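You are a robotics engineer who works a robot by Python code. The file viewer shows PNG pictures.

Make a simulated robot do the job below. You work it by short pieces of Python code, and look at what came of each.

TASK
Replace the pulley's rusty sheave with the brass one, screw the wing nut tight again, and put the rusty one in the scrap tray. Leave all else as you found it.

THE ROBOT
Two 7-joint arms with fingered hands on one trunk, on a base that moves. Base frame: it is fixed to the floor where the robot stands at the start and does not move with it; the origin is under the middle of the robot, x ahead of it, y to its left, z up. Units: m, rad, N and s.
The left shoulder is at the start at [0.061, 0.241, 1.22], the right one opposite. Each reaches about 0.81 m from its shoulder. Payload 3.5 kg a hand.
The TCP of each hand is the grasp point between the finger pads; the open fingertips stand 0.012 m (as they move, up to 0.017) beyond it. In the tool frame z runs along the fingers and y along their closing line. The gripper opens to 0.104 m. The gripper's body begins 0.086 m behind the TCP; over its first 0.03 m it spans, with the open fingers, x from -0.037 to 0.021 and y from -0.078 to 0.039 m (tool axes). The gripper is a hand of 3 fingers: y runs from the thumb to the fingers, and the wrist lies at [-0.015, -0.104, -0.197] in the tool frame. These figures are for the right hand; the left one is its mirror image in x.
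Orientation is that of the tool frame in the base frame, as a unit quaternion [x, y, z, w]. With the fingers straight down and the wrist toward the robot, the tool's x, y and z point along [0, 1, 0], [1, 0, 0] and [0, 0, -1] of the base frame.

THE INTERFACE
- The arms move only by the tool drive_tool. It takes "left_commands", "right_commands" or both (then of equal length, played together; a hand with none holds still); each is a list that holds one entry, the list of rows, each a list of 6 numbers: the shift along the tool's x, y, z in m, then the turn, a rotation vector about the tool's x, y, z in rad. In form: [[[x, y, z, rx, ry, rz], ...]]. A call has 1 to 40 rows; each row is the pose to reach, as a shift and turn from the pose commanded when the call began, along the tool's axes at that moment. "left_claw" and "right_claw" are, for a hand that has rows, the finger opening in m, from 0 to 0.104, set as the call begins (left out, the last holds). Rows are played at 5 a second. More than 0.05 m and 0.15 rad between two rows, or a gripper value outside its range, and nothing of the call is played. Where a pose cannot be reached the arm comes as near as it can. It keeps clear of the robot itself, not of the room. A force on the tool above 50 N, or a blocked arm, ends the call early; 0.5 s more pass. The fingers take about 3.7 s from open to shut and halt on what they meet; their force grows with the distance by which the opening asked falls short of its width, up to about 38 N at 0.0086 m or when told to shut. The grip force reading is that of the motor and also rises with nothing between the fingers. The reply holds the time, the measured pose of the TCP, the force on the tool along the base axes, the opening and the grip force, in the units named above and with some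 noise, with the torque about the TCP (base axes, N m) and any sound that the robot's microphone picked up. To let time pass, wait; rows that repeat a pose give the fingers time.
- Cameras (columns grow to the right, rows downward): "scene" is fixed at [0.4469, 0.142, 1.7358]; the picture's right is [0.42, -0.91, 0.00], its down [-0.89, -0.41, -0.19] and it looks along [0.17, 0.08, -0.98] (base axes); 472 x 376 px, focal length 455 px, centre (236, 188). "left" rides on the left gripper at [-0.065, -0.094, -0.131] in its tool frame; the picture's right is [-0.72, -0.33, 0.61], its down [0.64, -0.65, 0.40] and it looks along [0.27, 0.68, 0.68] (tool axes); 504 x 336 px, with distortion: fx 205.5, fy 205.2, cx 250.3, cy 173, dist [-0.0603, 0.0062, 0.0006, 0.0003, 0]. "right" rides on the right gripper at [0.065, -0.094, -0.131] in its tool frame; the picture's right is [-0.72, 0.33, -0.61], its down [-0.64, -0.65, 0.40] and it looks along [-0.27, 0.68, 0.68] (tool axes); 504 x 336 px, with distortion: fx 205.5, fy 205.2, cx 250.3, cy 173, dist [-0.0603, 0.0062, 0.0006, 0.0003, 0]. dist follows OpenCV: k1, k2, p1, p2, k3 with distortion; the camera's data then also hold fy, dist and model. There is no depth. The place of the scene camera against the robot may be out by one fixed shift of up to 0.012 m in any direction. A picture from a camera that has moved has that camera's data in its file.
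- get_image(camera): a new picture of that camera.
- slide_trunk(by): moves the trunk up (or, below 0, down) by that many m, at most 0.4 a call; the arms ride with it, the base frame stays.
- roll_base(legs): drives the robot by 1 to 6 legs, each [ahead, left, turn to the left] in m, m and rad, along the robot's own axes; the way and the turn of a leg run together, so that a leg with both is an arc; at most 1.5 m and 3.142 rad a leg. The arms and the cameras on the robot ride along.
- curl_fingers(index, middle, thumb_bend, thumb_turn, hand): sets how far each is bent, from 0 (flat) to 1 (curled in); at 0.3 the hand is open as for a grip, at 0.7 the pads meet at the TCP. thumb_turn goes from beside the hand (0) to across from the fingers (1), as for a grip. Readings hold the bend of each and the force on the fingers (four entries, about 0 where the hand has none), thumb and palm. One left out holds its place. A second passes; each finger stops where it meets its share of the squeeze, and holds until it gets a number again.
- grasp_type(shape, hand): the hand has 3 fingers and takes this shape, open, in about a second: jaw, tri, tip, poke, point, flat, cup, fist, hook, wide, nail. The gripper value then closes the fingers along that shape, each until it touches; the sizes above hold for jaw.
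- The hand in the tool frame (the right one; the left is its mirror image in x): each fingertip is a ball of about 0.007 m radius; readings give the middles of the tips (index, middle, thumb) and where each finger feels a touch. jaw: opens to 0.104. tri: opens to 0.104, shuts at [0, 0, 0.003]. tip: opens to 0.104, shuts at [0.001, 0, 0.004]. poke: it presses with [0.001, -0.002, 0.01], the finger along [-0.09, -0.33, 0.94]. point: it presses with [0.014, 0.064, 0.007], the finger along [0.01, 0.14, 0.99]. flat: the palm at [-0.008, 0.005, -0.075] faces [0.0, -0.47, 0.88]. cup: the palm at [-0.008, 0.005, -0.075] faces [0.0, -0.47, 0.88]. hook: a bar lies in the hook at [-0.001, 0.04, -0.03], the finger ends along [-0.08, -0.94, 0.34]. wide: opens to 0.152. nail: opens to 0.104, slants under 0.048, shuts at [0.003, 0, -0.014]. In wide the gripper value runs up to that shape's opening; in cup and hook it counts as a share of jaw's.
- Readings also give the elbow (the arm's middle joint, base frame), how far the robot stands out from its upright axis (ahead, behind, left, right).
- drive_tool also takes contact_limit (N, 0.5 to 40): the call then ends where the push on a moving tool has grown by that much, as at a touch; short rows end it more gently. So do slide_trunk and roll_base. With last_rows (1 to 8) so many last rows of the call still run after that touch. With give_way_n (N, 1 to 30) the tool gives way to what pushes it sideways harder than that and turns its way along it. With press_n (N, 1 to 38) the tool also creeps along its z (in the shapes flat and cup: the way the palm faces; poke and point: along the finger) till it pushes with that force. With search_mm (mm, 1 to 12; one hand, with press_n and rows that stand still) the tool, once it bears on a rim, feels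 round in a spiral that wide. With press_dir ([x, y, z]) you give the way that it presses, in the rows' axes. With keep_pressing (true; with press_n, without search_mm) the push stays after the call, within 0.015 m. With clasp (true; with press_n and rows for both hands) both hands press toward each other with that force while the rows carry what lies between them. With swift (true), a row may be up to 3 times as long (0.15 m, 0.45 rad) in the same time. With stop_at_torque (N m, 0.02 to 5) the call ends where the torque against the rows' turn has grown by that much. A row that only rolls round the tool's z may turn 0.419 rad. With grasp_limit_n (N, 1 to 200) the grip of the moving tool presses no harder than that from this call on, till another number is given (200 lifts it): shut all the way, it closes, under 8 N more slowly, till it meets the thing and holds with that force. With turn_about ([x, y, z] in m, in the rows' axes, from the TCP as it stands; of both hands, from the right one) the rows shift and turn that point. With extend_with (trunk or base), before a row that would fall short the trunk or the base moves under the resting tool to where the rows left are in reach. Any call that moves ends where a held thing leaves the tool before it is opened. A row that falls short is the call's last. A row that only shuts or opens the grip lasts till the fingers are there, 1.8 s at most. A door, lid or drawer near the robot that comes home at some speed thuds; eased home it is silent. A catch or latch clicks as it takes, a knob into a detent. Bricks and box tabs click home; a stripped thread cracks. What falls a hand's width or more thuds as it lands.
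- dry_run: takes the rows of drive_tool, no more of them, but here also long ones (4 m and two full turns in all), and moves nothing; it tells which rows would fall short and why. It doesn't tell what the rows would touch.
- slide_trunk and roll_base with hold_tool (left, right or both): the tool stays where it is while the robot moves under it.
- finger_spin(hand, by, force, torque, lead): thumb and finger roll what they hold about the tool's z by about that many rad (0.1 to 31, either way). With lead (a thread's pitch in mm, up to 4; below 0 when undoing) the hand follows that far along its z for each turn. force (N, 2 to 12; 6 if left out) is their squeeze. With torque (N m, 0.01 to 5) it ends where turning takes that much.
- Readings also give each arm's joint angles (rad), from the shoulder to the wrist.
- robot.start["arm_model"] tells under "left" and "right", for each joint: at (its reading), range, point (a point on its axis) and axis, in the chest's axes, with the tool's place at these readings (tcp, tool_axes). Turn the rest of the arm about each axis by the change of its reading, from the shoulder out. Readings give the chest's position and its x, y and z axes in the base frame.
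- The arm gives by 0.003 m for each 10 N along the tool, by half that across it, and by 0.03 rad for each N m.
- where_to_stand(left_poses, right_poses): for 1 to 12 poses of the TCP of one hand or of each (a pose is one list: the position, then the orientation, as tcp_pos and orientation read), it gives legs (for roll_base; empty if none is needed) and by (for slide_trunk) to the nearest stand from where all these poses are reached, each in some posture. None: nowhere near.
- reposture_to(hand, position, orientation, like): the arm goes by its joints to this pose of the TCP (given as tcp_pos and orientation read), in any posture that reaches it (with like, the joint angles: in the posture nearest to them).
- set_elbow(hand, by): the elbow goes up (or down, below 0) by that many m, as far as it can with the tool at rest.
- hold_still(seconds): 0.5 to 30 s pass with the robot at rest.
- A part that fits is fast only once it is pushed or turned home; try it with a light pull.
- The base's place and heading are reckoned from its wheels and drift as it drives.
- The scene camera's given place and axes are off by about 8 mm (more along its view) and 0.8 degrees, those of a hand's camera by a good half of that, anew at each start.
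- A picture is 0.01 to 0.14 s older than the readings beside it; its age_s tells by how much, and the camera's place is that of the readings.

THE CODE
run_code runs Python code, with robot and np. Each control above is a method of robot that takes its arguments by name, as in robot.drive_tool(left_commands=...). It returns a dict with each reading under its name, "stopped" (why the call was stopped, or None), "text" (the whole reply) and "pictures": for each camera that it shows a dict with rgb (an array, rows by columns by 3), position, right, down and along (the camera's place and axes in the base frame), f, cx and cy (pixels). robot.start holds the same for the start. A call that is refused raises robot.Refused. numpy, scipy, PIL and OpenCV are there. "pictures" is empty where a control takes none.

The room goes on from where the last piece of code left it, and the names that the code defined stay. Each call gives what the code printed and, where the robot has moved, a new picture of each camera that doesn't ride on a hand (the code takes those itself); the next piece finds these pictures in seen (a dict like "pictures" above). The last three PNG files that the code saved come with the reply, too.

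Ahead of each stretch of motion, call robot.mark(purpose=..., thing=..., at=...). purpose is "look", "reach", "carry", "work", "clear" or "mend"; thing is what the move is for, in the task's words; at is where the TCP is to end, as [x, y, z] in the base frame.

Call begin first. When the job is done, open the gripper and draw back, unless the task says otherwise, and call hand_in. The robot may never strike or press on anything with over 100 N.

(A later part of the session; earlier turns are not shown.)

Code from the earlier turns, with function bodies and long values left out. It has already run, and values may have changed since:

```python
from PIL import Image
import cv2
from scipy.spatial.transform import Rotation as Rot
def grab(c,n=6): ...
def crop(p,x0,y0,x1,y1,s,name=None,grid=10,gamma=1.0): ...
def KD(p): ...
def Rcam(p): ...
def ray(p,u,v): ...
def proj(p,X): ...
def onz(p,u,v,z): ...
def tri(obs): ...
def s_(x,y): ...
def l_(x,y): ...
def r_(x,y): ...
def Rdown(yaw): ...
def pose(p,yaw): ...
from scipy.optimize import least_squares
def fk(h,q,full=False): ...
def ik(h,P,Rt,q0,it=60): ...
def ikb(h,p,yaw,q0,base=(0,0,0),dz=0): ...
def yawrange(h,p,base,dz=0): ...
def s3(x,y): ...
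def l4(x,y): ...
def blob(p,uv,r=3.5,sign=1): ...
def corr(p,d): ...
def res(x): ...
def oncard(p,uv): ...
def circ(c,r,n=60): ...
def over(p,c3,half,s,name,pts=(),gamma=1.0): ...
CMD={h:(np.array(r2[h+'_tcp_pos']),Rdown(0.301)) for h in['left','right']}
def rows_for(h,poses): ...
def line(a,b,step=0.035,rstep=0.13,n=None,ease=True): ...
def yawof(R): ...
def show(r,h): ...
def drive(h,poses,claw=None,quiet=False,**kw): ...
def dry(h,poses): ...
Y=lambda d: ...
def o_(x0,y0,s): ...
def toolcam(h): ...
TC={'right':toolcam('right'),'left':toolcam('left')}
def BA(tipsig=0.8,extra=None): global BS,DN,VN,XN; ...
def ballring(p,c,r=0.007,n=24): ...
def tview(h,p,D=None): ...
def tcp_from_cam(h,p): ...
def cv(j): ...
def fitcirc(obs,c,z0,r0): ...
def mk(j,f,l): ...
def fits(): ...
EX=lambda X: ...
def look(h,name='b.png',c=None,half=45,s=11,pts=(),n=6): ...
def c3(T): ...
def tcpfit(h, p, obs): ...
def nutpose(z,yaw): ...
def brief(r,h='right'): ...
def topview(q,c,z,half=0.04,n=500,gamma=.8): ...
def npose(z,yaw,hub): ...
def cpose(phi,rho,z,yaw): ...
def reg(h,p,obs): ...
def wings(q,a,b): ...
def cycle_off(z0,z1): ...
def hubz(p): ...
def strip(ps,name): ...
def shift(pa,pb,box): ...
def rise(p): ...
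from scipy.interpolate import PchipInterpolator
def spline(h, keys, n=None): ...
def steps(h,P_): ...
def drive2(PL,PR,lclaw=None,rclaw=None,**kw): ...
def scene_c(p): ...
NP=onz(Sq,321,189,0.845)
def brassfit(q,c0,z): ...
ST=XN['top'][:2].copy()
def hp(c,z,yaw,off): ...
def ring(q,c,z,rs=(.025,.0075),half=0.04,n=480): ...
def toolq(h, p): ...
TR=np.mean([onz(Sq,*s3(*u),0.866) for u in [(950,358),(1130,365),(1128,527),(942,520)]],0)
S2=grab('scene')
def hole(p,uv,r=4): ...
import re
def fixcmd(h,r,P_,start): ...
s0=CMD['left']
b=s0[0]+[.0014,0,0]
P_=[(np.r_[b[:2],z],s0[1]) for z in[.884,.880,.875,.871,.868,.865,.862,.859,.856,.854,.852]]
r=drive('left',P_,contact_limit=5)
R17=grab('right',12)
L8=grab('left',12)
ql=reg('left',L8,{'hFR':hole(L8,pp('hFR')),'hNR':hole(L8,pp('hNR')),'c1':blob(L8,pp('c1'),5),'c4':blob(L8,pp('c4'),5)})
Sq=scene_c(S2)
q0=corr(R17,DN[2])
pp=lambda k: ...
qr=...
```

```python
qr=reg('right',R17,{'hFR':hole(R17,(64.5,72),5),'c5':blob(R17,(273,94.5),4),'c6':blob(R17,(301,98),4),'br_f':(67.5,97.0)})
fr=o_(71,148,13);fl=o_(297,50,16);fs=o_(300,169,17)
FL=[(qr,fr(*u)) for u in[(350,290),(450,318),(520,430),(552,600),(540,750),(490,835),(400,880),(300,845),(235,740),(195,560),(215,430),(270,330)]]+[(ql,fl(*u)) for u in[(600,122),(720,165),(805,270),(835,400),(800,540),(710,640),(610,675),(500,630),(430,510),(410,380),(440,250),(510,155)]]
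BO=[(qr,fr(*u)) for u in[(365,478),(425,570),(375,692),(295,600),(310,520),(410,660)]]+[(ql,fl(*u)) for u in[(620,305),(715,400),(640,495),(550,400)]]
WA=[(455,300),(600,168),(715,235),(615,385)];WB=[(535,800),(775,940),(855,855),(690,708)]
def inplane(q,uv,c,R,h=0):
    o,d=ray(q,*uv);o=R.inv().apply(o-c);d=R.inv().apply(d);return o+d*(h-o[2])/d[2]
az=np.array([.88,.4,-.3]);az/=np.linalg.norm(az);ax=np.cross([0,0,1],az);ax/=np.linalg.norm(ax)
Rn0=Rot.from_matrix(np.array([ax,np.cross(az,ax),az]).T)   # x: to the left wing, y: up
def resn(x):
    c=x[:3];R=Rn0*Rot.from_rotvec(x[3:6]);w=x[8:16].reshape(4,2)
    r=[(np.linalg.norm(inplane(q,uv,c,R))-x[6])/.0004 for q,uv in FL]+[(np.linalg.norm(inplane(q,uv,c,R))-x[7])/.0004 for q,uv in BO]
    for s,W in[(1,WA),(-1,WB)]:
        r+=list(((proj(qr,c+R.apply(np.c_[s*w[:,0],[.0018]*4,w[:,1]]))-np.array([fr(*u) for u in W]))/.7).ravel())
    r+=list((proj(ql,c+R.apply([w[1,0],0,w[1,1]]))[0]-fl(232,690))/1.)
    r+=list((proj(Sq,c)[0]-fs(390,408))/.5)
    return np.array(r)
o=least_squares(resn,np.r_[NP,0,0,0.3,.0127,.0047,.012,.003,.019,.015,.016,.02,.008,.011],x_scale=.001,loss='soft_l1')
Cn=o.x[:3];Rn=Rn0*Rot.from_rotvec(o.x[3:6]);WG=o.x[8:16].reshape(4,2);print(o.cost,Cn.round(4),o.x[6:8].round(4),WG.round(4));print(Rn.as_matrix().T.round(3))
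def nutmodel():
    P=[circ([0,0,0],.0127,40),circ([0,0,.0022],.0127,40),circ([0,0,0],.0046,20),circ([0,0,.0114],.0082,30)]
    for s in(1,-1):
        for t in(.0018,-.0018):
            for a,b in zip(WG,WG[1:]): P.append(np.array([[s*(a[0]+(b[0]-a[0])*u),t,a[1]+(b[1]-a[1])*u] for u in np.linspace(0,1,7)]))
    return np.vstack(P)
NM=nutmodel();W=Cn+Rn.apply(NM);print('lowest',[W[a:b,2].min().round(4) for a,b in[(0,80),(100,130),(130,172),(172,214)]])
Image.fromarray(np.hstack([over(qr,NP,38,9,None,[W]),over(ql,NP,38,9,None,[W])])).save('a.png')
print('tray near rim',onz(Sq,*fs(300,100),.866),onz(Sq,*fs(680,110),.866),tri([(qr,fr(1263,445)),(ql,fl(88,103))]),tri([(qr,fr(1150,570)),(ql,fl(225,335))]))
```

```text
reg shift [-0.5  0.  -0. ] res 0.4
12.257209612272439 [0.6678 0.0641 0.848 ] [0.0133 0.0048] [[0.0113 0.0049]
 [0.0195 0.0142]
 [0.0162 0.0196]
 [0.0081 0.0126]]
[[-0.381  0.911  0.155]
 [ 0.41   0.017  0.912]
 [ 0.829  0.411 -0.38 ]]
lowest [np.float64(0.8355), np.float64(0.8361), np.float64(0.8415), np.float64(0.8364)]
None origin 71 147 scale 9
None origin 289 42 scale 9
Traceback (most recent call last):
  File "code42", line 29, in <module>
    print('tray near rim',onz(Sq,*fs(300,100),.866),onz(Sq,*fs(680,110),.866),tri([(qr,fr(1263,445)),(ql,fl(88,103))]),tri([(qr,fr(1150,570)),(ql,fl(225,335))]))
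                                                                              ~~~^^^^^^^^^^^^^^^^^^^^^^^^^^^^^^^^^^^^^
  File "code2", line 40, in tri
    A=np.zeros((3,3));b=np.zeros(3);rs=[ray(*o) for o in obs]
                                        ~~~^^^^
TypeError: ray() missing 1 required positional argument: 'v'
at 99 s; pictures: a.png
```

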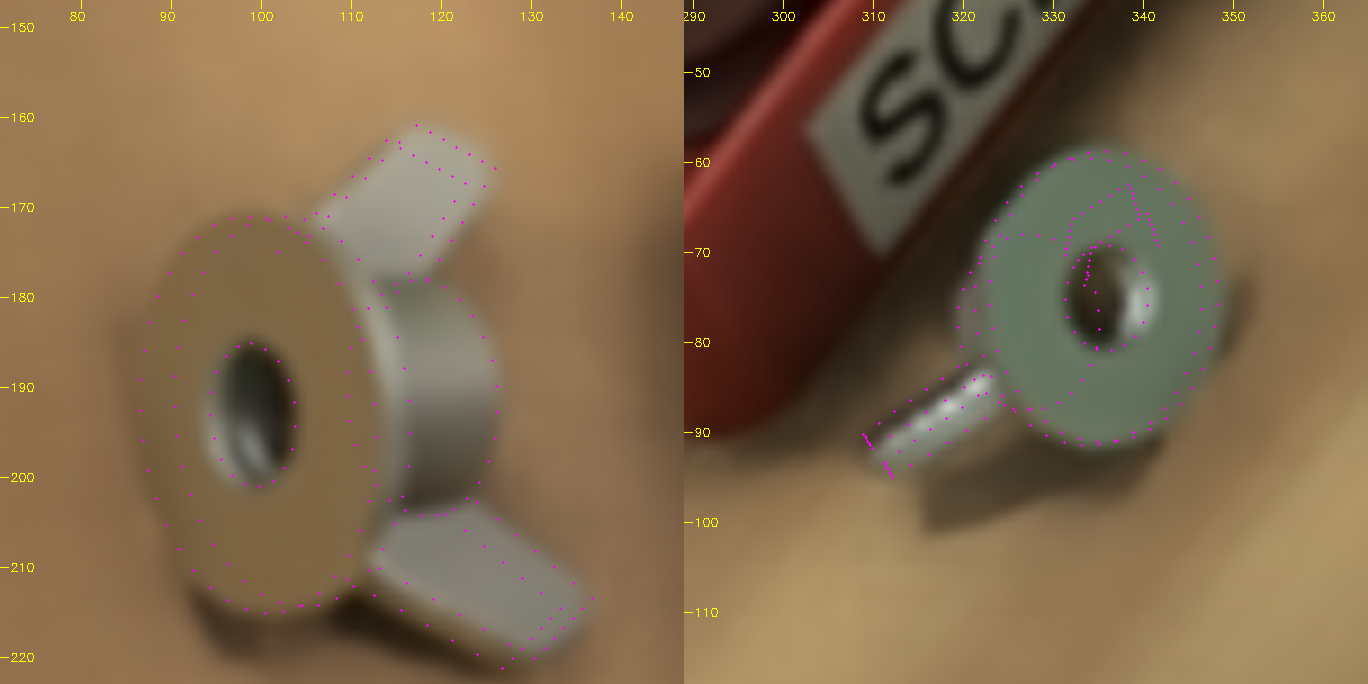

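```python
hd=Rn.apply([0,0,1]);hd[2]=0;hd/=np.linalg.norm(hd);lf=np.cross([0,0,1],hd)
for u in[(260,60),(330,100),(680,110)]:
    w=onz(Sq,*fs(*u),.866)-Cn;print('tray rim',(w@hd).round(4),(w@lf).round(4))
for a,b in[((99+900/13,132+650/13),fl(88,103)),((99+785/13,132+775/13),fl(225,335))]:
    w,e=tri([(qr,*a),(ql,*b)]);print('label',((w-Cn)@hd).round(4),((w-Cn)@lf).round(4),w[2].round(4),e)
PC=Cn+Rn.apply([0,0,.0042]);print('pinch centre',PC)
Rg=Rn*Rot.from_matrix(np.array([[0,0,-1],[1,0,0],[0,-1,0.]]).T)
print(Rg.as_matrix().T.round(3))
Rg=Rot.from_rotvec(hd*np.radians(-3))*Rg;print(Rg.as_matrix().T.round(3))
TIPC=np.array([0.0005,-0.0005,0.0037])
def at(c,R,off=TIPC): return (np.array(c)-R.apply(off),R)
lean=lambda yaw,a:Y(yaw)*Rot.from_euler('y',a,degrees=True)
DP=np.array([0.618,0.052,0.846])
up=(CMD['right'][0]+[0,0,.045],CMD['right'][1])
base=[up,at(PC+[0,0,.045],Rg),at(PC,Rg),at(PC+[-.01,-.005,.015],Rg)]
dry('right',base+[at(DP+[0,0,.01],lean(112,-58)),at(DP,lean(112,-58))])
dry('right',base+[at([.62,.1,.89],lean(112,-50)),at(np.r_[ST,.885],lean(112,-80)),at(np.r_[ST,.87],lean(112,-80))])
```

```text
tray rim 0.0361 0.0163
tray rim 0.0312 0.0086
tray rim 0.0289 -0.0312
label 0.0355 -0.007 0.8609 [0.0001, 0.0001]
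label 0.0353 -0.0069 0.8428 [0.0003, 0.0003]
pinch centre [0.67128811 0.06578481 0.84645122]
[[-0.829 -0.411  0.38 ]
 [-0.381  0.911  0.155]
 [-0.41  -0.017 -0.912]]
[[-0.838 -0.393  0.379]
 [-0.384  0.917  0.103]
 [-0.388 -0.059 -0.92 ]]
every row is in reach
right fingertips at the last pose, as now bent (base frame): [[0.605, 0.076, 0.84], [0.613, 0.08, 0.855], [0.628, 0.025, 0.846]]
every row is in reach
right fingertips at the last pose, as now bent (base frame): [[0.585, 0.207, 0.864], [0.587, 0.209, 0.881], [0.606, 0.155, 0.87]]
at 99 s; pictures: scene
```

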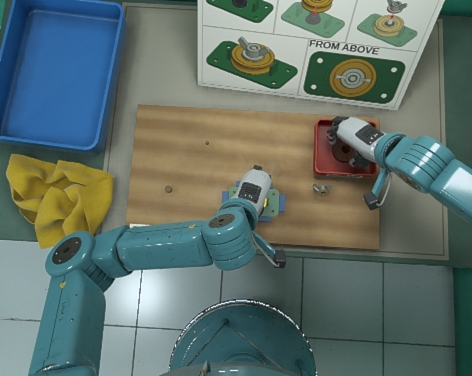

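```python
robot.mark(purpose='clear',thing='brass sheave and rusty sheave',at=[0.60,0.44,0.95])
pl=CMD['left'][0];pr=CMD['right'][0]
PL=spline('left',[(4,pl,7),(8,pl+[0,.003,.04],7),(19,[.60,.44,.95],-35)])
PR=spline('right',[(4,pr,60),(8,pr+[-.003,0,.04],60)])
hov=at(PC+Rg.apply([0,0,-.03])+[0,0,.03],Rg);PR+=line(PR[-1],hov,n=11)
print(steps('right',PR),steps('left',PL))
r=drive2(PL,PR,lclaw=0.060,rclaw=0.060)
r=robot.grasp_type(shape='tip',hand='right');show(r,'right');print(r['right_bend'])
R18=grab('right');L9=grab('left');crop(R18,0,0,504,336,2,'a.png',grid=20);crop(L9,0,0,504,336,2,'b.png',grid=20);
```

```text
(np.float64(0.014), 0.119) (np.float64(0.035), 0.1)
l t 103.8 stop: None | pos [0.6007, 0.4398, 0.9499] d [ 0.7 -0.2 -0.1] yaw -35.3 tilt [-0.001 -0.003] F [-0.4, -0.1, 0.3] M [0.02, 0.0, 0.02] gap 0.0587 grip 0.1 ff [0.1, 0.1, 0.0, 0.0, 0.0, 0.0] tips [[-0.0064, 0.0367, 0.0037], [0.0111, 0.0367, 0.0042], [0.0003, -0.0394, 0.0028]] {"left joints allow a turn about the tool's z of": [2.443, -3.316], "right joints allow a turn about the tool's z of": [3.491, -0.524]}
r t 103.8 stop: None | pos [0.6837, 0.0675, 0.9065] d [-0.9 -0.9 -0.8] yaw 112.6 tilt [-0.388 -0.052] F [-0.1, 0.4, 0.3] M [0.02, 0.01, -0.01] gap 0.0603 grip 0.0 ff [0.0, 0.0, 0.0, 0.0, 0.1, 0.0] tips [[0.0067, 0.0359, 0.0038], [-0.0109, 0.0372, 0.0042], [0.0004, -0.0385, 0.0034]] {"left joints allow a turn about the tool's z of": [2.443, -3.316], "right joints allow a turn about the tool's z of": [3.491, -0.524]}
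r t 104.7 stop: None | pos [0.6839, 0.0676, 0.9064] d [-0.7 -0.8 -0.9] yaw 112.4 tilt [-0.391 -0.055] F [-0.5, 1.3, -0.5] M [0.01, -0.01, 0.0] gap 0.0909 grip 0.1 ff [0.0, 0.0, 0.0, 0.1, 0.0, 0.1] tips [[0.0001, 0.0585, 0.0021], [-0.009, -0.0028, -0.0417], [-0.0002, -0.0593, 0.0014]] {}
[0.32, 0.9, 0.34, 0.98]
at 106 s; pictures: scene, a.png, b.png
```

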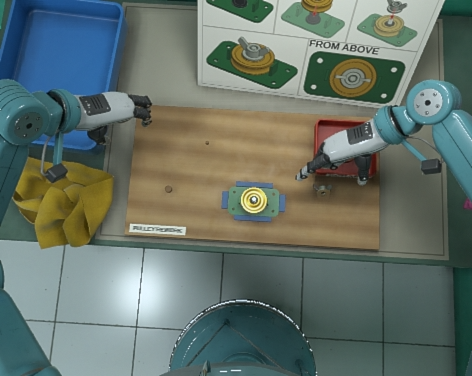

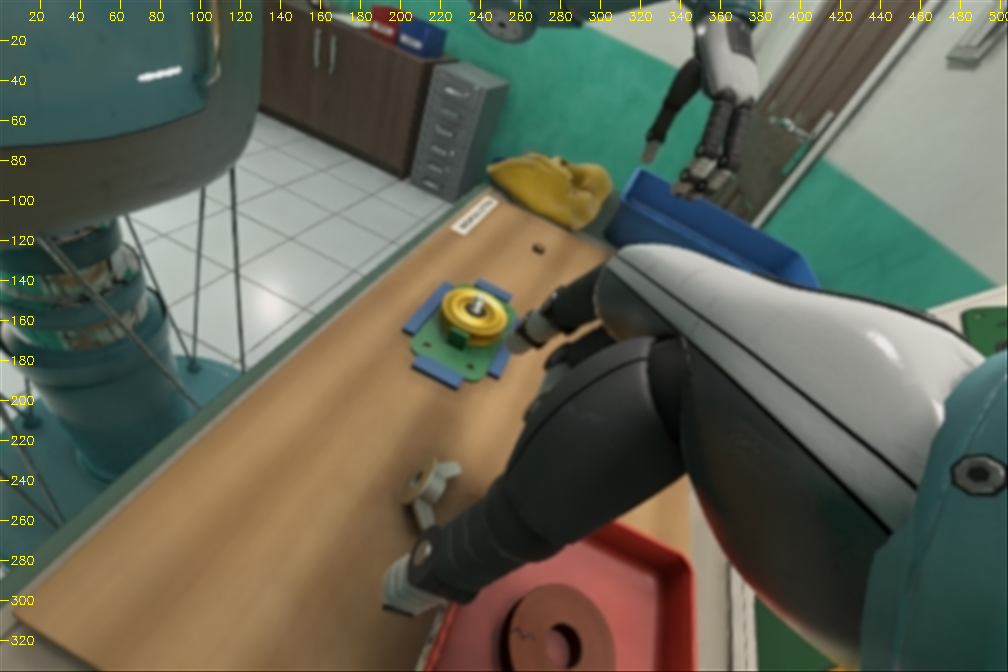

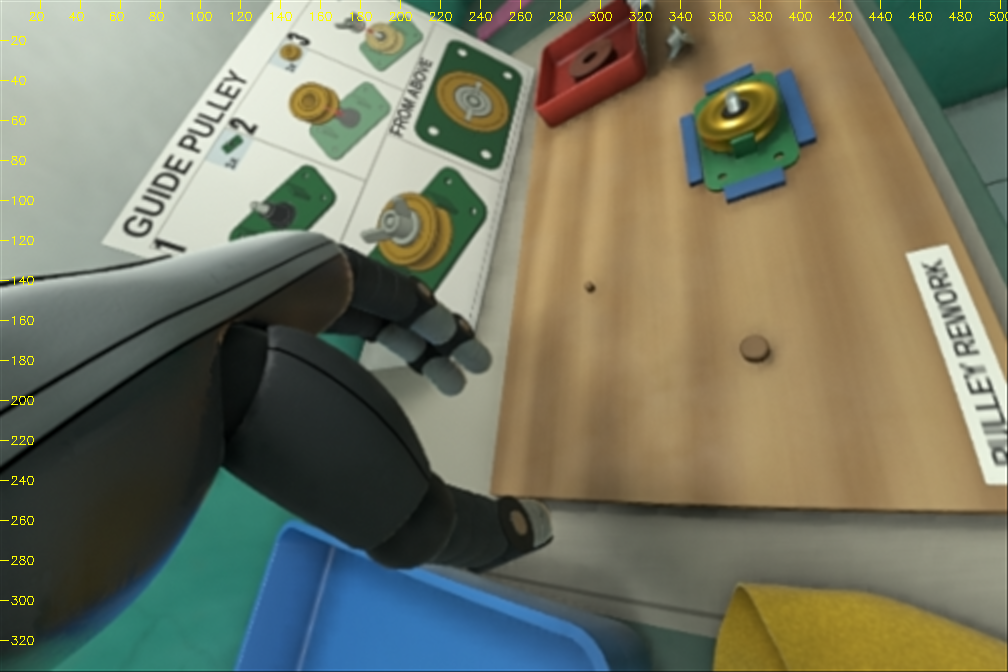

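```python
CMD['right']=(CMD['right'][0]+[-.0007,-.0006,-.0009],CMD['right'][1])
TIPC=np.array([0.0,-0.0005,0.0035])
robot.mark(purpose='mend',thing='wing nut',at=[0.672,0.066,0.849])
r=drive('right',line(CMD['right'],at(PC+[0,0,.012],Rg),n=10),claw=0.037)
R19=grab('right')
def nutover(p,r,C,R,name,half=36,s=13):
    q=toolq('right',p);T=CMD['right'][0]+CMD['right'][1].apply(np.array(r['right_fingertips']))
    return over(q,C+R.apply([0,0,.008]),half,s,name,[C+R.apply(NM),ballring(q,T[0]),ballring(q,T[2])],gamma=.75)
nutover(R19,r,Cn,Rn,'a.png');print(tcp_from_cam('right',R19)-CMD['right'][0])
```

```text
r t 108.4 stop: None | pos [0.6737, 0.0671, 0.8627] d [0.7 0.4 1. ] yaw 112.4 tilt [-0.391 -0.055] F [-0.4, 0.4, 0.5] M [0.03, 0.02, 0.03] gap 0.0336 grip 0.0 ff [0.0, 0.0, 0.0, 0.0, 0.0, 0.0] tips [[-0.0001, 0.0251, 0.0038], [-0.009, -0.0044, -0.0468], [-0.0001, -0.026, 0.0046]] {"right joints allow a turn about the tool's z of": [3.491, -0.524]}
a.png origin 199 191 scale 13
[-0.0027778   0.00108916 -0.00077169]
at 108 s; pictures: scene, a.png
```

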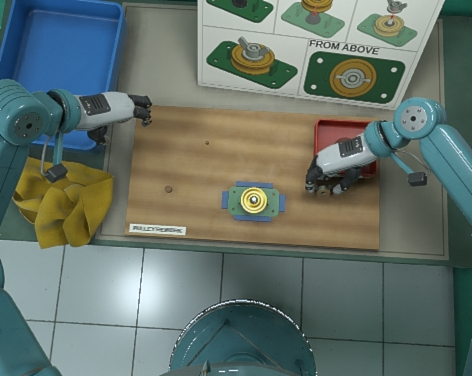

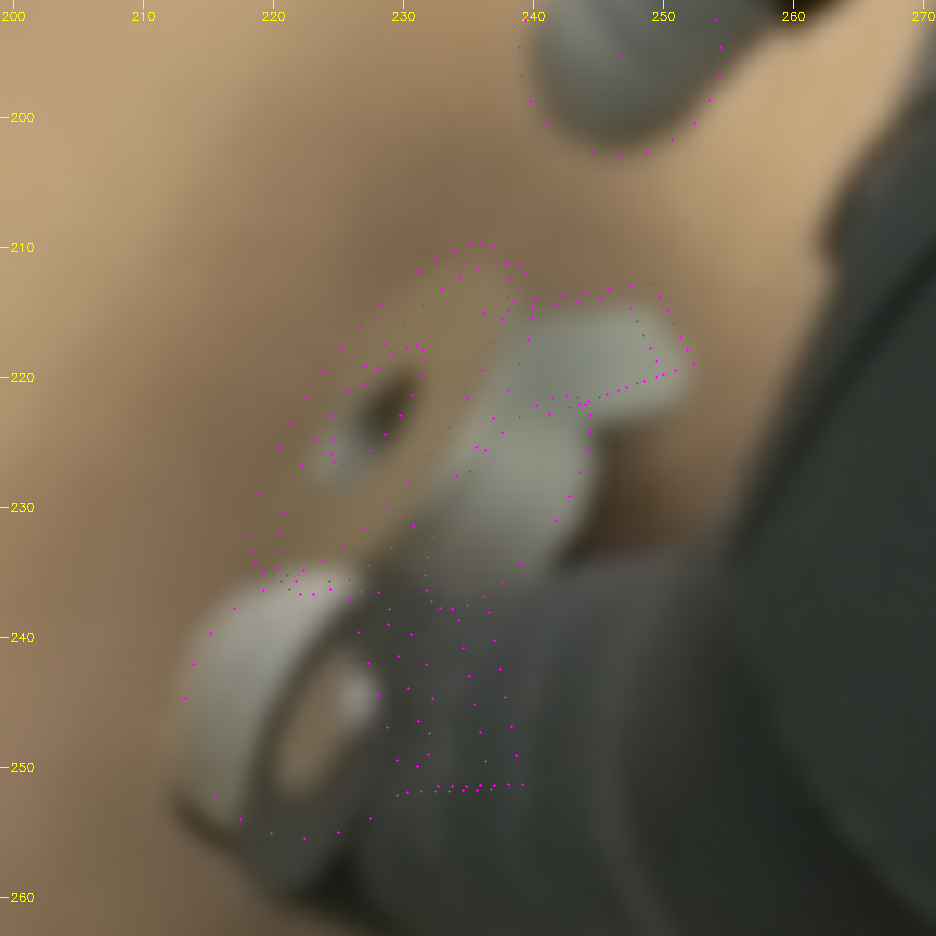

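```python
s0=CMD['right'];g=at(PC+Rg.apply([-.0003,-.0006,0])+[0,0,-.0002],Rg);P_=line(s0,g,n=5)
r=drive('right',P_,contact_limit=3);fixcmd('right',r,P_,s0)
R20=grab('right');a=nutover(R20,r,Cn,Rn,None,s=10)
if not r['stopped']:
    r=drive('right',[g]*2,claw=0.0,grasp_limit_n=7)
R21=grab('right');b=nutover(R21,r,Cn,Rn,None,s=10);Image.fromarray(np.hstack([a,b])).save('a.png')
```

```text
r t 110.2 stop: stopped in row 5 (right hand): the force on the tool changed by as much as was asked; the commanded pose now lies on the row's line, as far along as the tool got | pos [0.6741, 0.0669, 0.8502] d [0.7 0.7 0.9] yaw 112.4 tilt [-0.391 -0.055] F [-0.4, 0.7, 0.0] M [-0.05, 0.01, 0.0] gap 0.0373 grip 0.0 ff [0.0, 0.0, 0.0, 0.0, 0.0, 0.1] tips [[-0.0001, 0.0251, 0.0038], [-0.009, -0.0044, -0.0468], [-0.0001, -0.0258, 0.0031]] {"right joints allow a turn about the tool's z of": [3.491, -0.524], 'stopped in row 5 (right hand)': "the force on the tool changed by as much as was asked; the commanded pose now lies on the row's line, as far along as the tool got"}
None origin 202 183 scale 10
None origin 202 183 scale 10
at 110 s; pictures: scene, a.png
```

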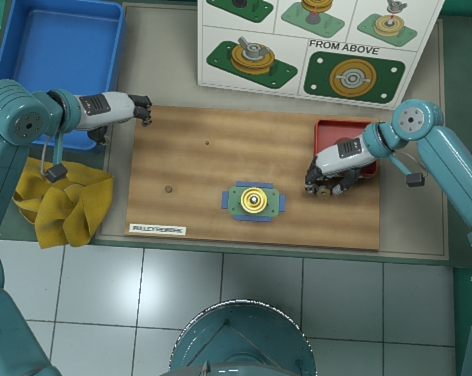

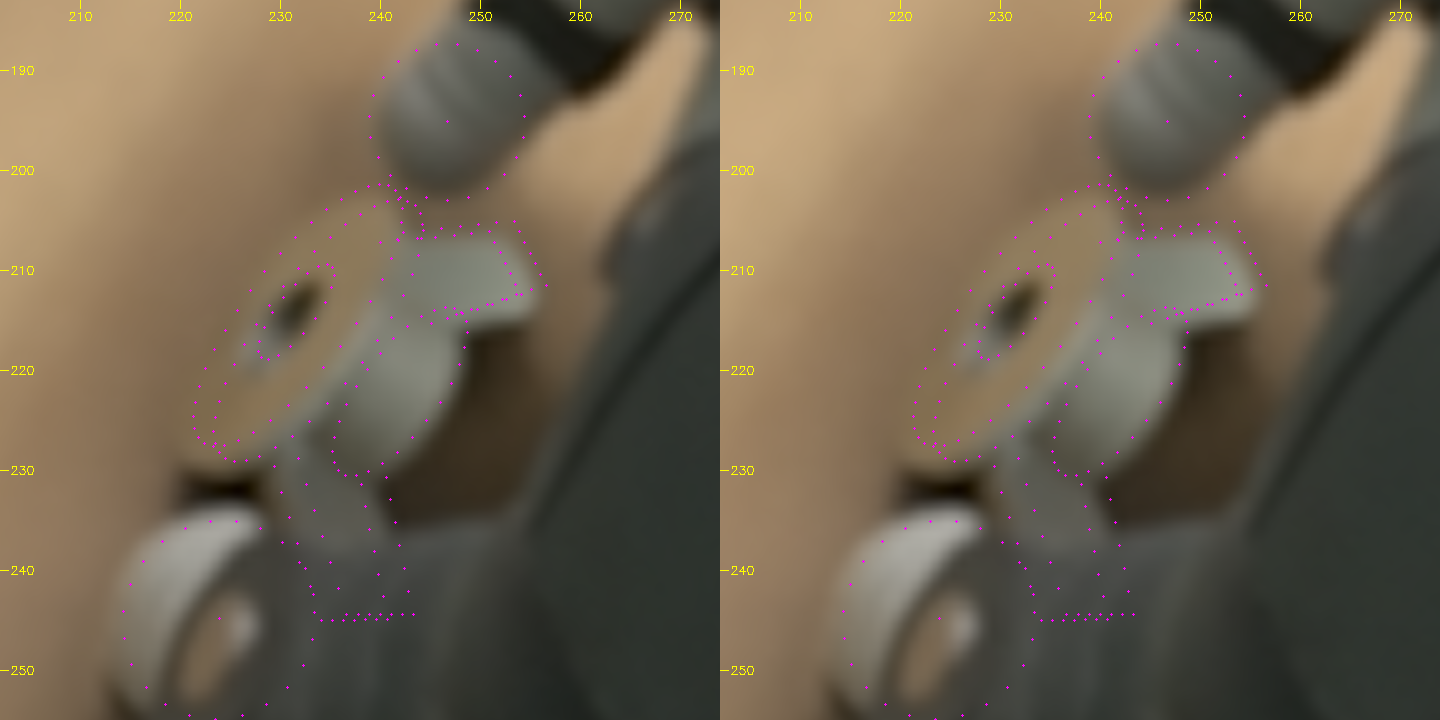

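```python
g=CMD['right']
r=drive('right',[g]*2,claw=0.0,grasp_limit_n=7)
R21=grab('right');a=nutover(R21,r,Cn,Rn,None,s=10)
if 0.018<r['right_finger_gap']<0.031 and r['right_grip_force']>4:
    r=drive('right',[(g[0]+np.array([0,0,d])-hd*d*.4,g[1]) for d in(.002,.006,.010)])
R22=grab('right');b=nutover(R22,r,Cn+CMD['right'][0]-g[0],Rn,None,s=10);Image.fromarray(np.hstack([a,b])).save('a.png')
```

```text
r t 111.7 stop: None | pos [0.6743, 0.0667, 0.8503] d [0.9 0.4 0. ] yaw 112.4 tilt [-0.391 -0.055] F [0.4, 0.6, 1.4] M [0.01, 0.03, -0.04] gap 0.0198 grip 3.4 ff [3.9, 0.1, 0.0, 0.1, 3.8, 0.0] tips [[0.0001, 0.0158, 0.0041], [-0.0087, -0.004, -0.0525], [0.0004, -0.0201, 0.0022]] {'left_mean force': [-0.05, 0.06, 0.02], 'right_mean force': [-0.03, -0.02, 0.44], 'right_touch': [[-0.0007, 0.011, 0.0053], None, [-0.0005, -0.0151, 0.0035]], "right joints allow a turn about the tool's z of": [3.491, -0.524]}
None origin 202 183 scale 10
None origin 202 183 scale 10
at 112 s; pictures: scene, a.png
```

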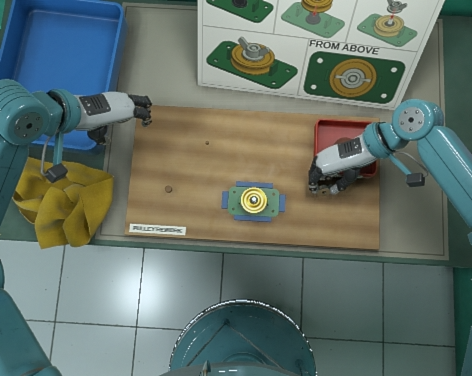

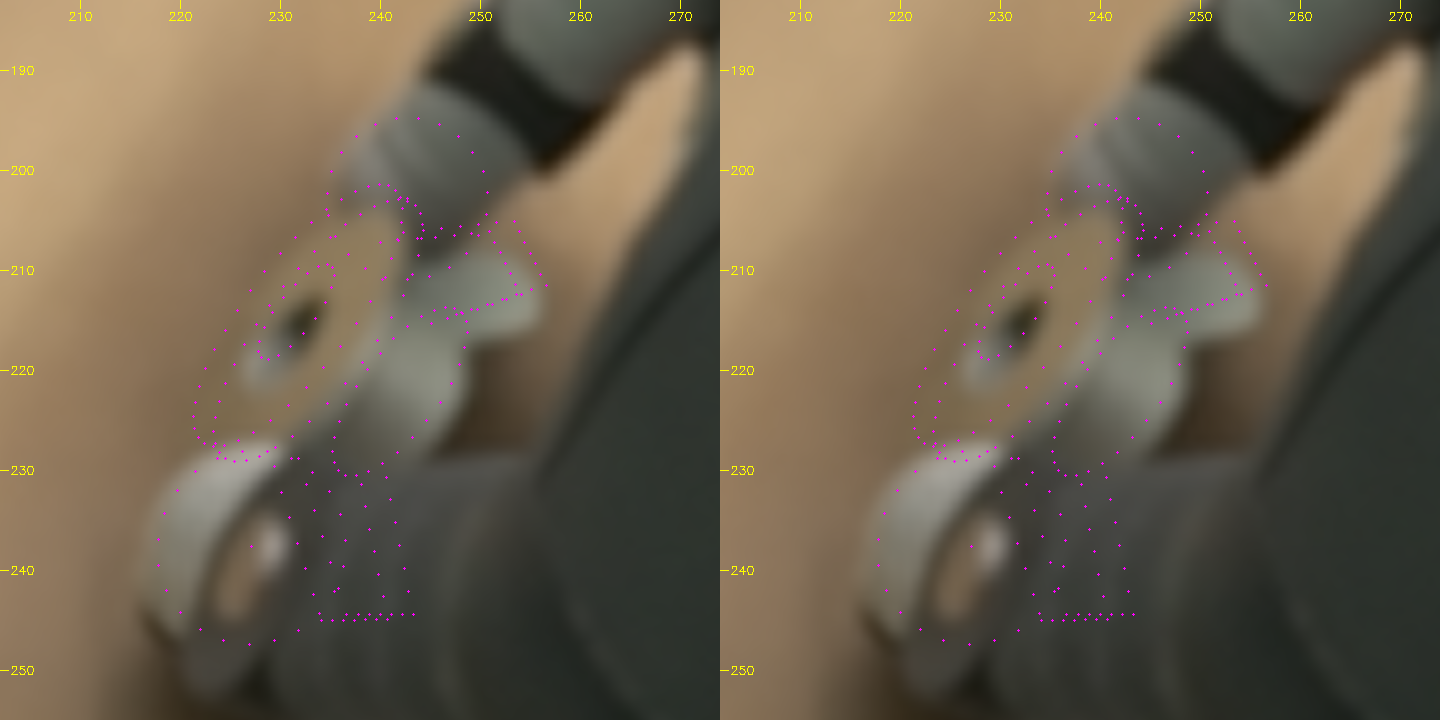

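```python
r=drive('right',[(g[0]+np.array([0,0,d])-hd*d*.6,g[1]) for d in(.002,.005,.008)])
R22=grab('right');b=nutover(R22,r,Cn+CMD['right'][0]-g[0],Rn,None,s=10);Image.fromarray(np.hstack([a,b])).save('a.png')
```

```text
r t 112.8 stop: None | pos [0.6692, 0.0647, 0.86] d [0.1 0.6 1.7] yaw 112.5 tilt [-0.387 -0.053] F [0.5, -0.5, -2.0] M [-0.05, 0.04, 0.05] gap 0.0191 grip 3.1 ff [3.7, 0.0, 0.0, 0.0, 3.6, 0.0] tips [[0.0001, 0.0158, 0.0041], [-0.0085, -0.0038, -0.0533], [0.0007, -0.0203, 0.0033]] {'right_touch': [[0.0001, 0.0122, 0.005], None, [0.0005, -0.0154, 0.0053]], "right joints allow a turn about the tool's z of": [3.665, -0.524]}
None origin 202 183 scale 10
at 113 s; pictures: scene, a.png
```

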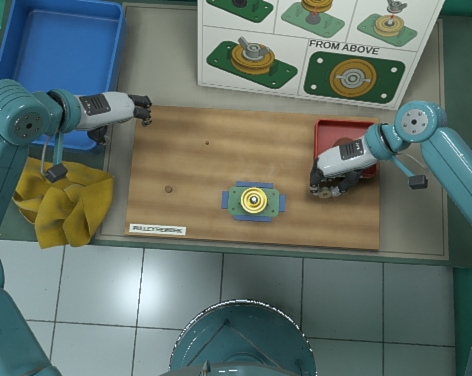

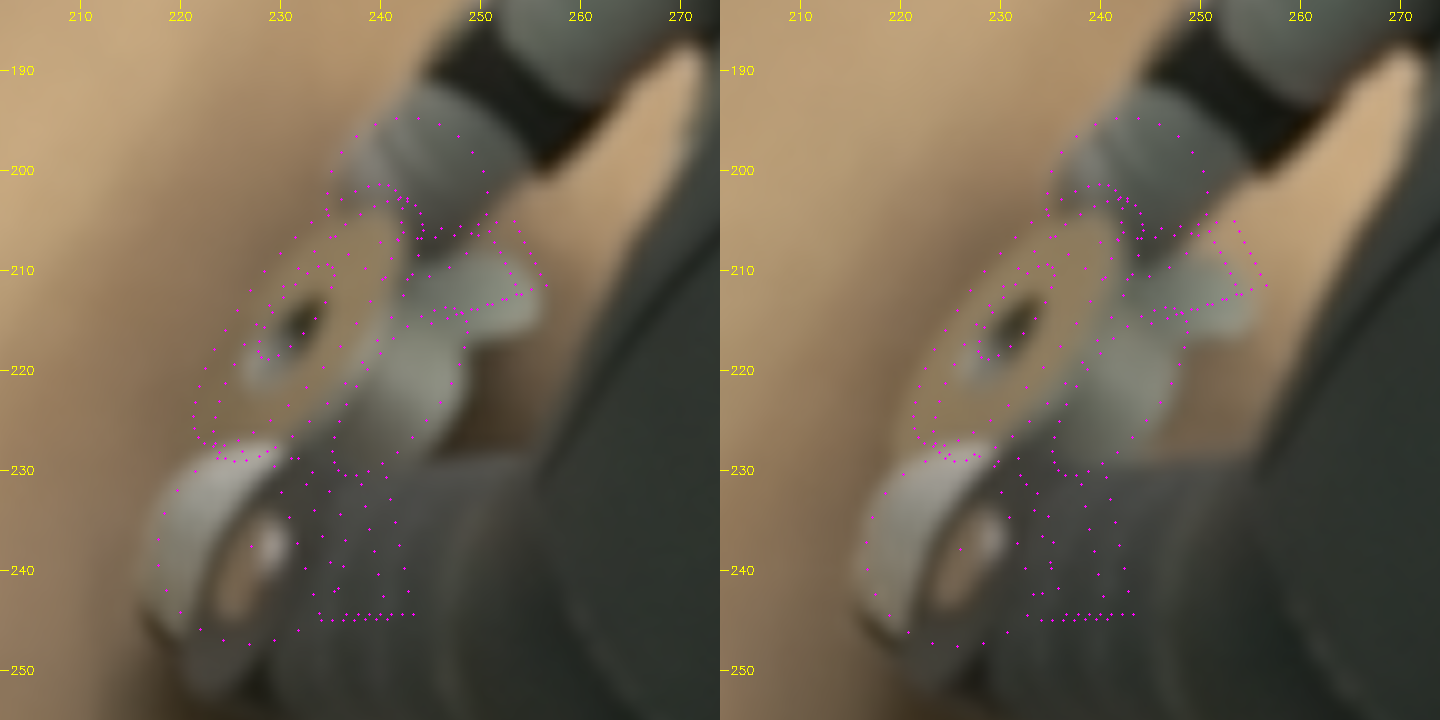

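```python
PT=np.array([0.0004,-0.0022,0.0045])
c0=CMD['right'][0]+CMD['right'][1].apply(PT);DP=np.array([0.624,0.060,0.856])
P_=[at(c,R,PT) for c,R in line((c0,CMD['right'][1]),(DP,lean(112,-58)),n=15)];print(steps('right',P_))
r=drive('right',P_)
R23=grab('right');L10=grab('left');S3=grab('scene')
Rrel=g[1].inv()*Rn;Crel=g[1].inv().apply(Cn-g[0])
b=nutover(R23,r,CMD['right'][0]+CMD['right'][1].apply(Crel),CMD['right'][1]*Rrel,None,s=10);Image.fromarray(np.hstack([a,b])).save('a.png')
crop(R23,0,0,504,336,2,'b.png',grid=20);crop(L10,300,0,504,130,6,'c.png',grid=20);print(r['right_elbow'],r['right_joint angles'])
```

```text
(np.float64(0.004), 0.12)
r t 116.2 stop: None | pos [0.6199, 0.0604, 0.8592] d [ 0.1 -0.3  0.5] yaw 112.0 tilt [0.787 0.317] F [-0.9, -0.1, -0.7] M [-0.03, 0.01, -0.05] gap 0.0191 grip 2.7 ff [3.7, 0.1, 0.1, 0.0, 3.7, 0.1] tips [[0.0001, 0.0158, 0.0041], [-0.0085, -0.0038, -0.0533], [0.0007, -0.0203, 0.0033]] {'right_touch': [[0.0, 0.0116, 0.0052], None, [-0.0009, -0.015, 0.0046]], "right joints allow a turn about the tool's z of": [2.094, -3.491]}
None origin 202 183 scale 10
[0.5327, -0.377, 1.0026] [0.991, 0.939, -1.452, 2.381, -0.016, -0.719, -0.15]
at 116 s; pictures: scene, a.png, b.png, c.png
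```

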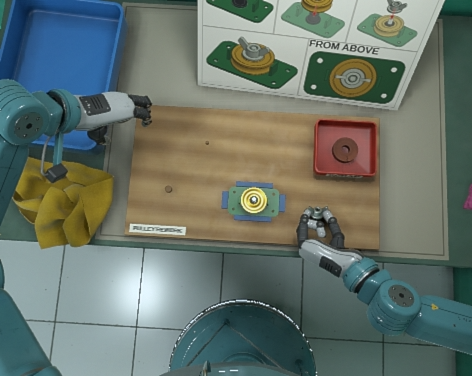

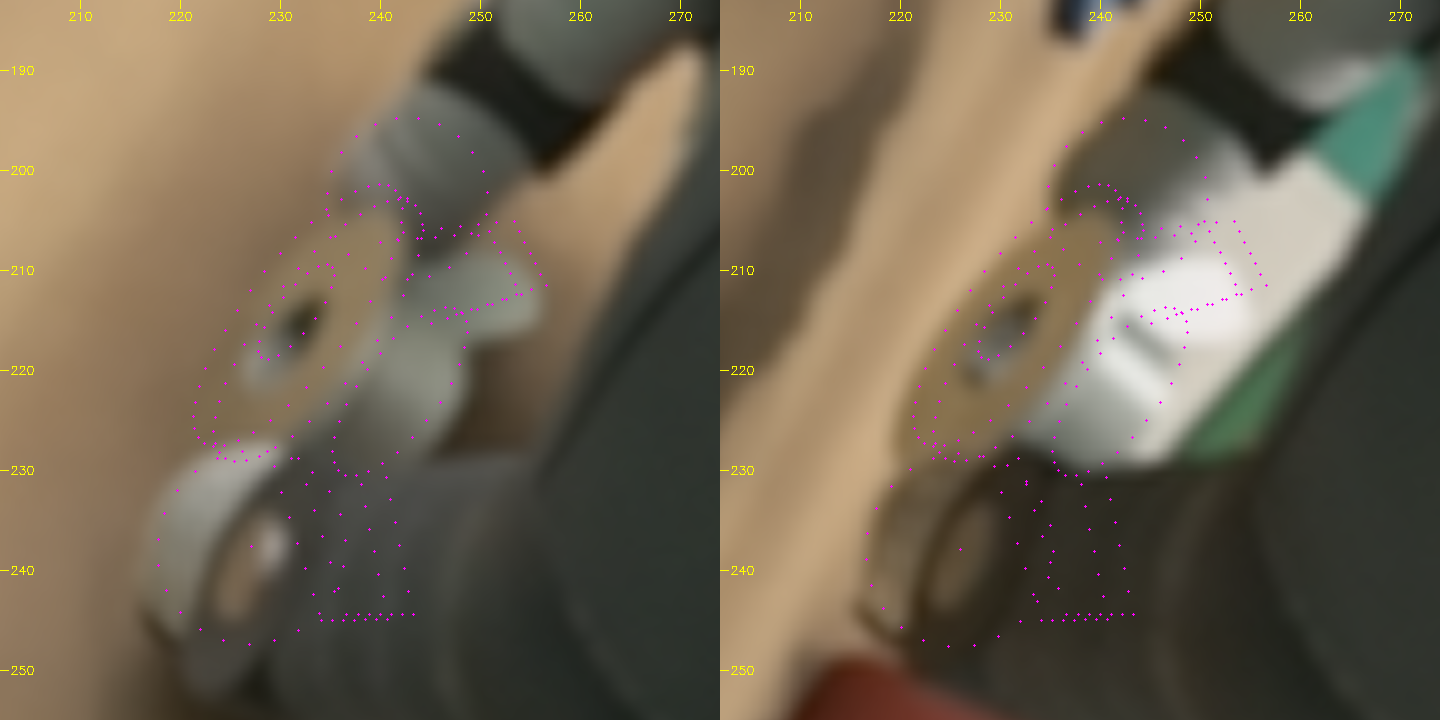

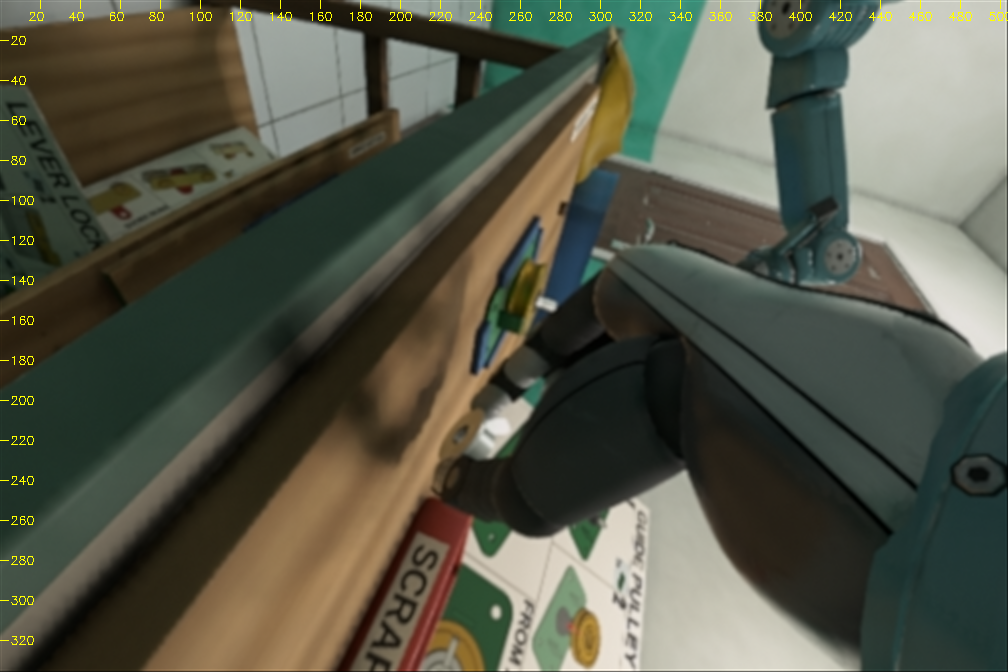

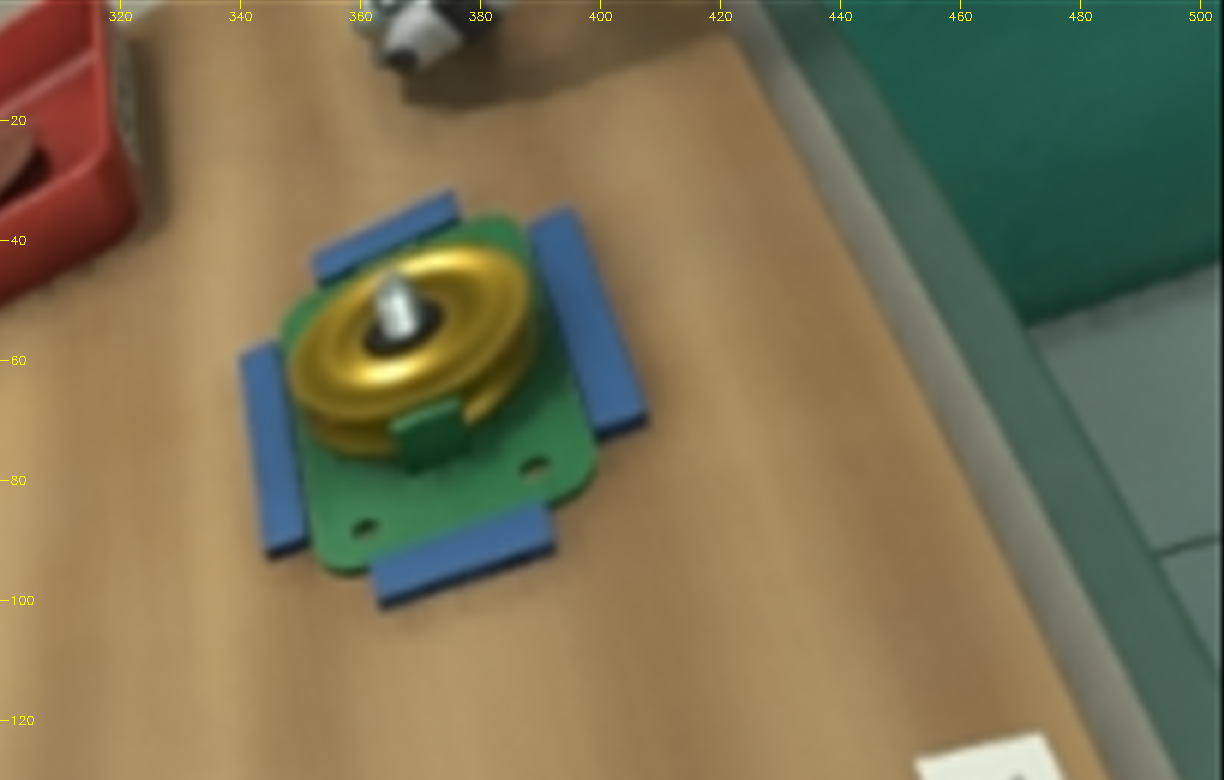

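```python
Sq=scene_c(S3);nrm=np.array([np.cos(np.radians(21.5)),np.sin(np.radians(21.5)),0])
print('stud',XN['top']@nrm,'edge',[round(onz(Sq,*u,.826)@nrm,4) for u in[(220,252.5),(300,257.5),(140,247.5)]],'board',XN['B_nr']@nrm,XN['B_nl']@nrm)
q=tview('right',R22)
pp_=dict(q);x=q['rgb'];x=x+1.2*(x-cv2.GaussianBlur(x,(0,0),1.5));pp_['rgb']=(x-60)*2.0
over(pp_,Crel+Rrel.apply([0,0,.008]),24,20,'a.png')
over(Sq,DP,20,20,'b.png',[CMD['right'][0]+CMD['right'][1].apply(Crel+Rrel.apply(NM))],gamma=.9)
print(Crel.round(4),Rrel.as_matrix().T.round(3))
over(corr(R23,DN[2]),XN['top'],30,14,'c.png',[XN['top']]);
```

```text
stud 0.6212646350877028 edge [np.float64(0.5172), np.float64(0.5164), np.float64(0.5181)] board 0.5417411091336276 0.5427778088515592
a.png origin 214 195 scale 20
b.png origin 297 192 scale 20
[ 0.0047 -0.0001  0.0043] [[ 0.02   0.999 -0.048]
 [-0.004 -0.048 -0.999]
 [-1.     0.02   0.003]]
c.png origin 247 122 scale 14
at 116 s; pictures: a.png, b.png, c.png
```

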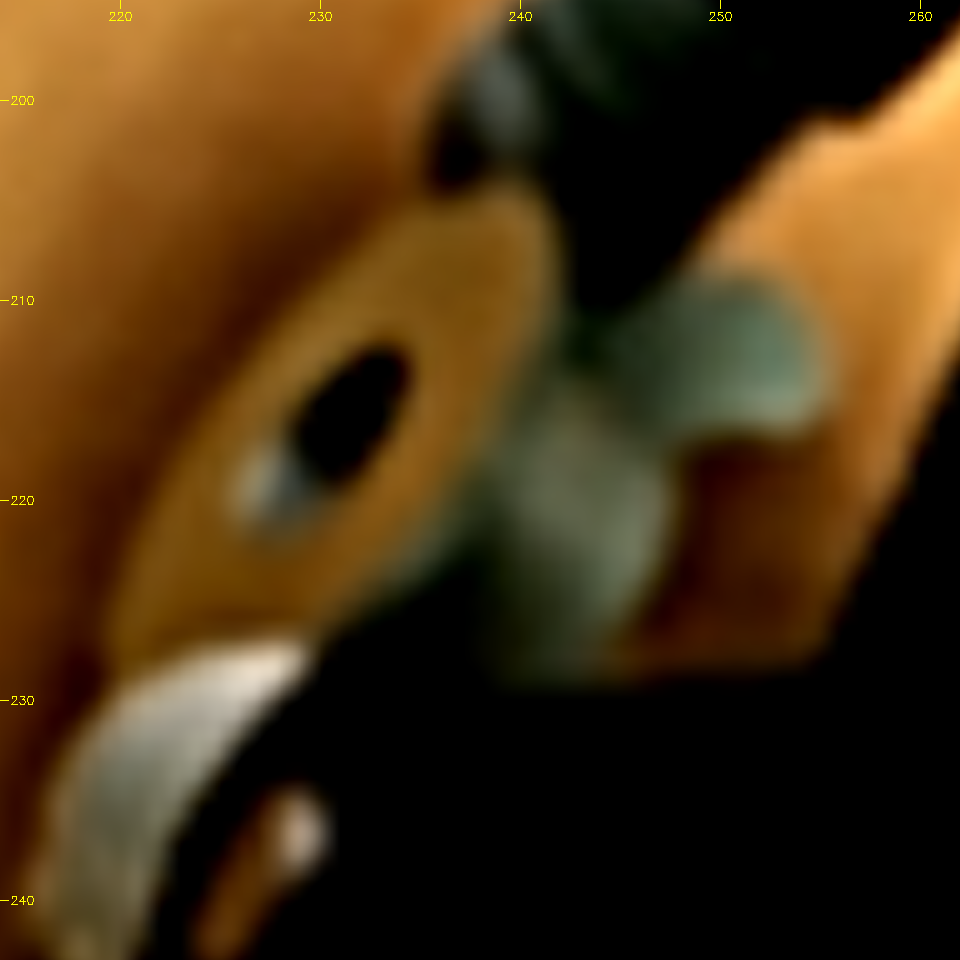

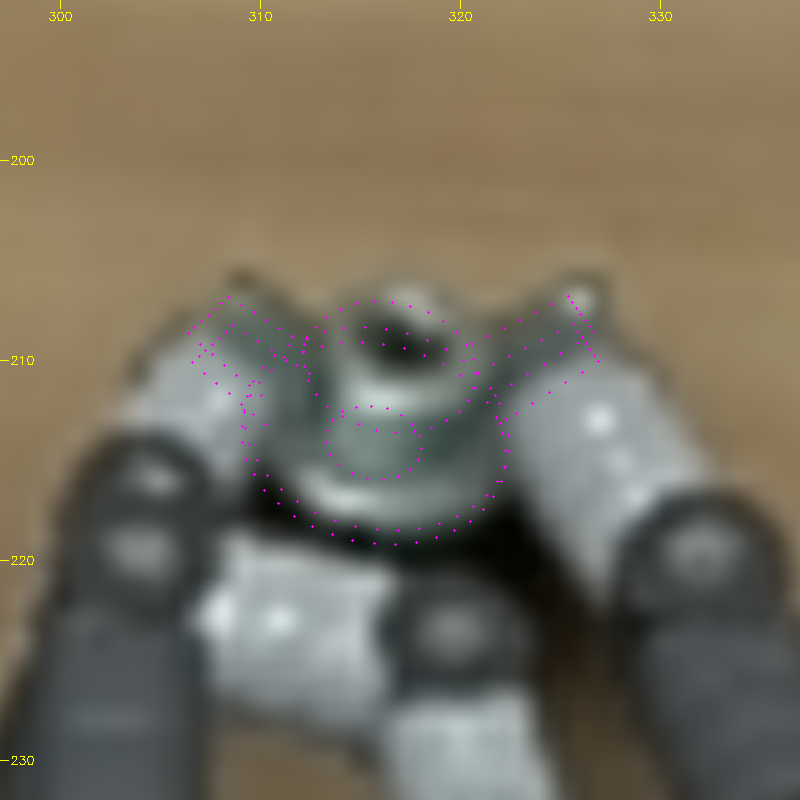

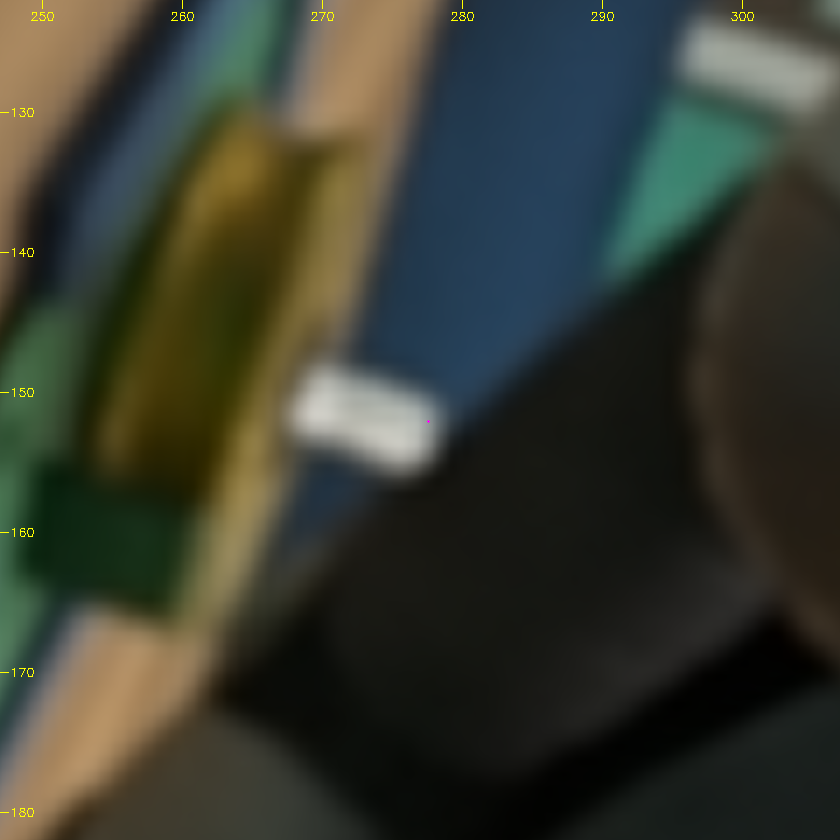

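```python
f=o_(214,195,20);q=tview('right',R22)
FL2=[f(*u) for u in[(515,180),(560,260),(530,370),(460,505),(340,610),(108,640),(140,510),(230,370),(330,260),(420,200)]]
BO2=[f(*u) for u in[(385,345),(410,380),(375,460),(290,535),(232,505),(265,440),(320,385)]]
def resh(x):
    c=x[:3];R=Rrel*Rot.from_rotvec(x[3:6])
    r=[(np.linalg.norm(inplane(q,uv,c,R))-.0133)/.0006 for uv in FL2]+[(np.linalg.norm(inplane(q,uv,c,R))-.0048)/.0006 for uv in BO2]
    r+=list(((proj(q,c+R.apply(np.c_[WG[2:,0],[.0018]*2,WG[2:,1]]))-np.array([f(830,425),f(680,445)]))/1.).ravel())
    r+=list((c+R.apply([0,0,.004])-[.0004,-.0022,.0048])/[.001,.0006,.001]);r+=list(x[3:]/.08)
    return np.array(r)
o=least_squares(resh,np.r_[Crel,0,0,0],x_scale=.001);Ch=o.x[:3];Rh=Rrel*Rot.from_rotvec(o.x[3:]);print(o.cost,Ch.round(4),Rh.as_matrix().T.round(3))
Rp=lean(118,-84);ax_=(Rp*Rh).apply([0,0,1]);print('nut axis',ax_.round(3))
side=Rp.apply([0,1,0]);e=ax_@side;Rp=Rot.from_rotvec(np.cross(side,[0,0,1])*e*0.7)*Rp;print('nut axis',(Rp*Rh).apply([0,0,1]).round(3))
c0=CMD['right'][0]+CMD['right'][1].apply(Ch);R0_=CMD['right'][1];rv=(R0_.inv()*Rp).as_rotvec()
s=PchipInterpolator([-1,0,5,12,15,16],np.array([np.r_[c0,0],np.r_[c0,0],np.r_[c0[:2]*.72+ST*.28,.880,.45],np.r_[ST+[0,-.002],.881,1],np.r_[ST,.8735,1],np.r_[ST,.8735,1]]))
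P_=[at(s(t)[:3],R0_*Rot.from_rotvec(rv*s(t)[3]),Ch) for t in range(1,16)];print(steps('right',P_))
cams=np.array([p+R.apply(TC['right']['position']) for p,R in P_]);print(np.c_[cams@nrm,cams[:,2]].round(3).T)
dry('right',P_)
```

```text
8.139913209920339 [ 0.0043 -0.0025  0.0049] [[ 0.001  0.995 -0.099]
 [-0.072 -0.099 -0.993]
 [-0.997  0.008  0.071]]
nut axis [0.151 0.09  0.985]
nut axis [0.153 0.084 0.985]
(np.float64(0.017), 0.055)
[[0.455 0.456 0.458 0.46  0.463 0.467 0.471 0.476 0.481 0.485 0.489 0.49
  0.491 0.491 0.491]
 [0.874 0.874 0.875 0.873 0.869 0.863 0.857 0.85  0.844 0.839 0.836 0.834
  0.832 0.829 0.827]]
every row is in reach
right fingertips at the last pose, as now bent (base frame): [[0.587, 0.198, 0.879], [0.547, 0.155, 0.894], [0.603, 0.166, 0.878]]
at 116 s; pictures: scene
```

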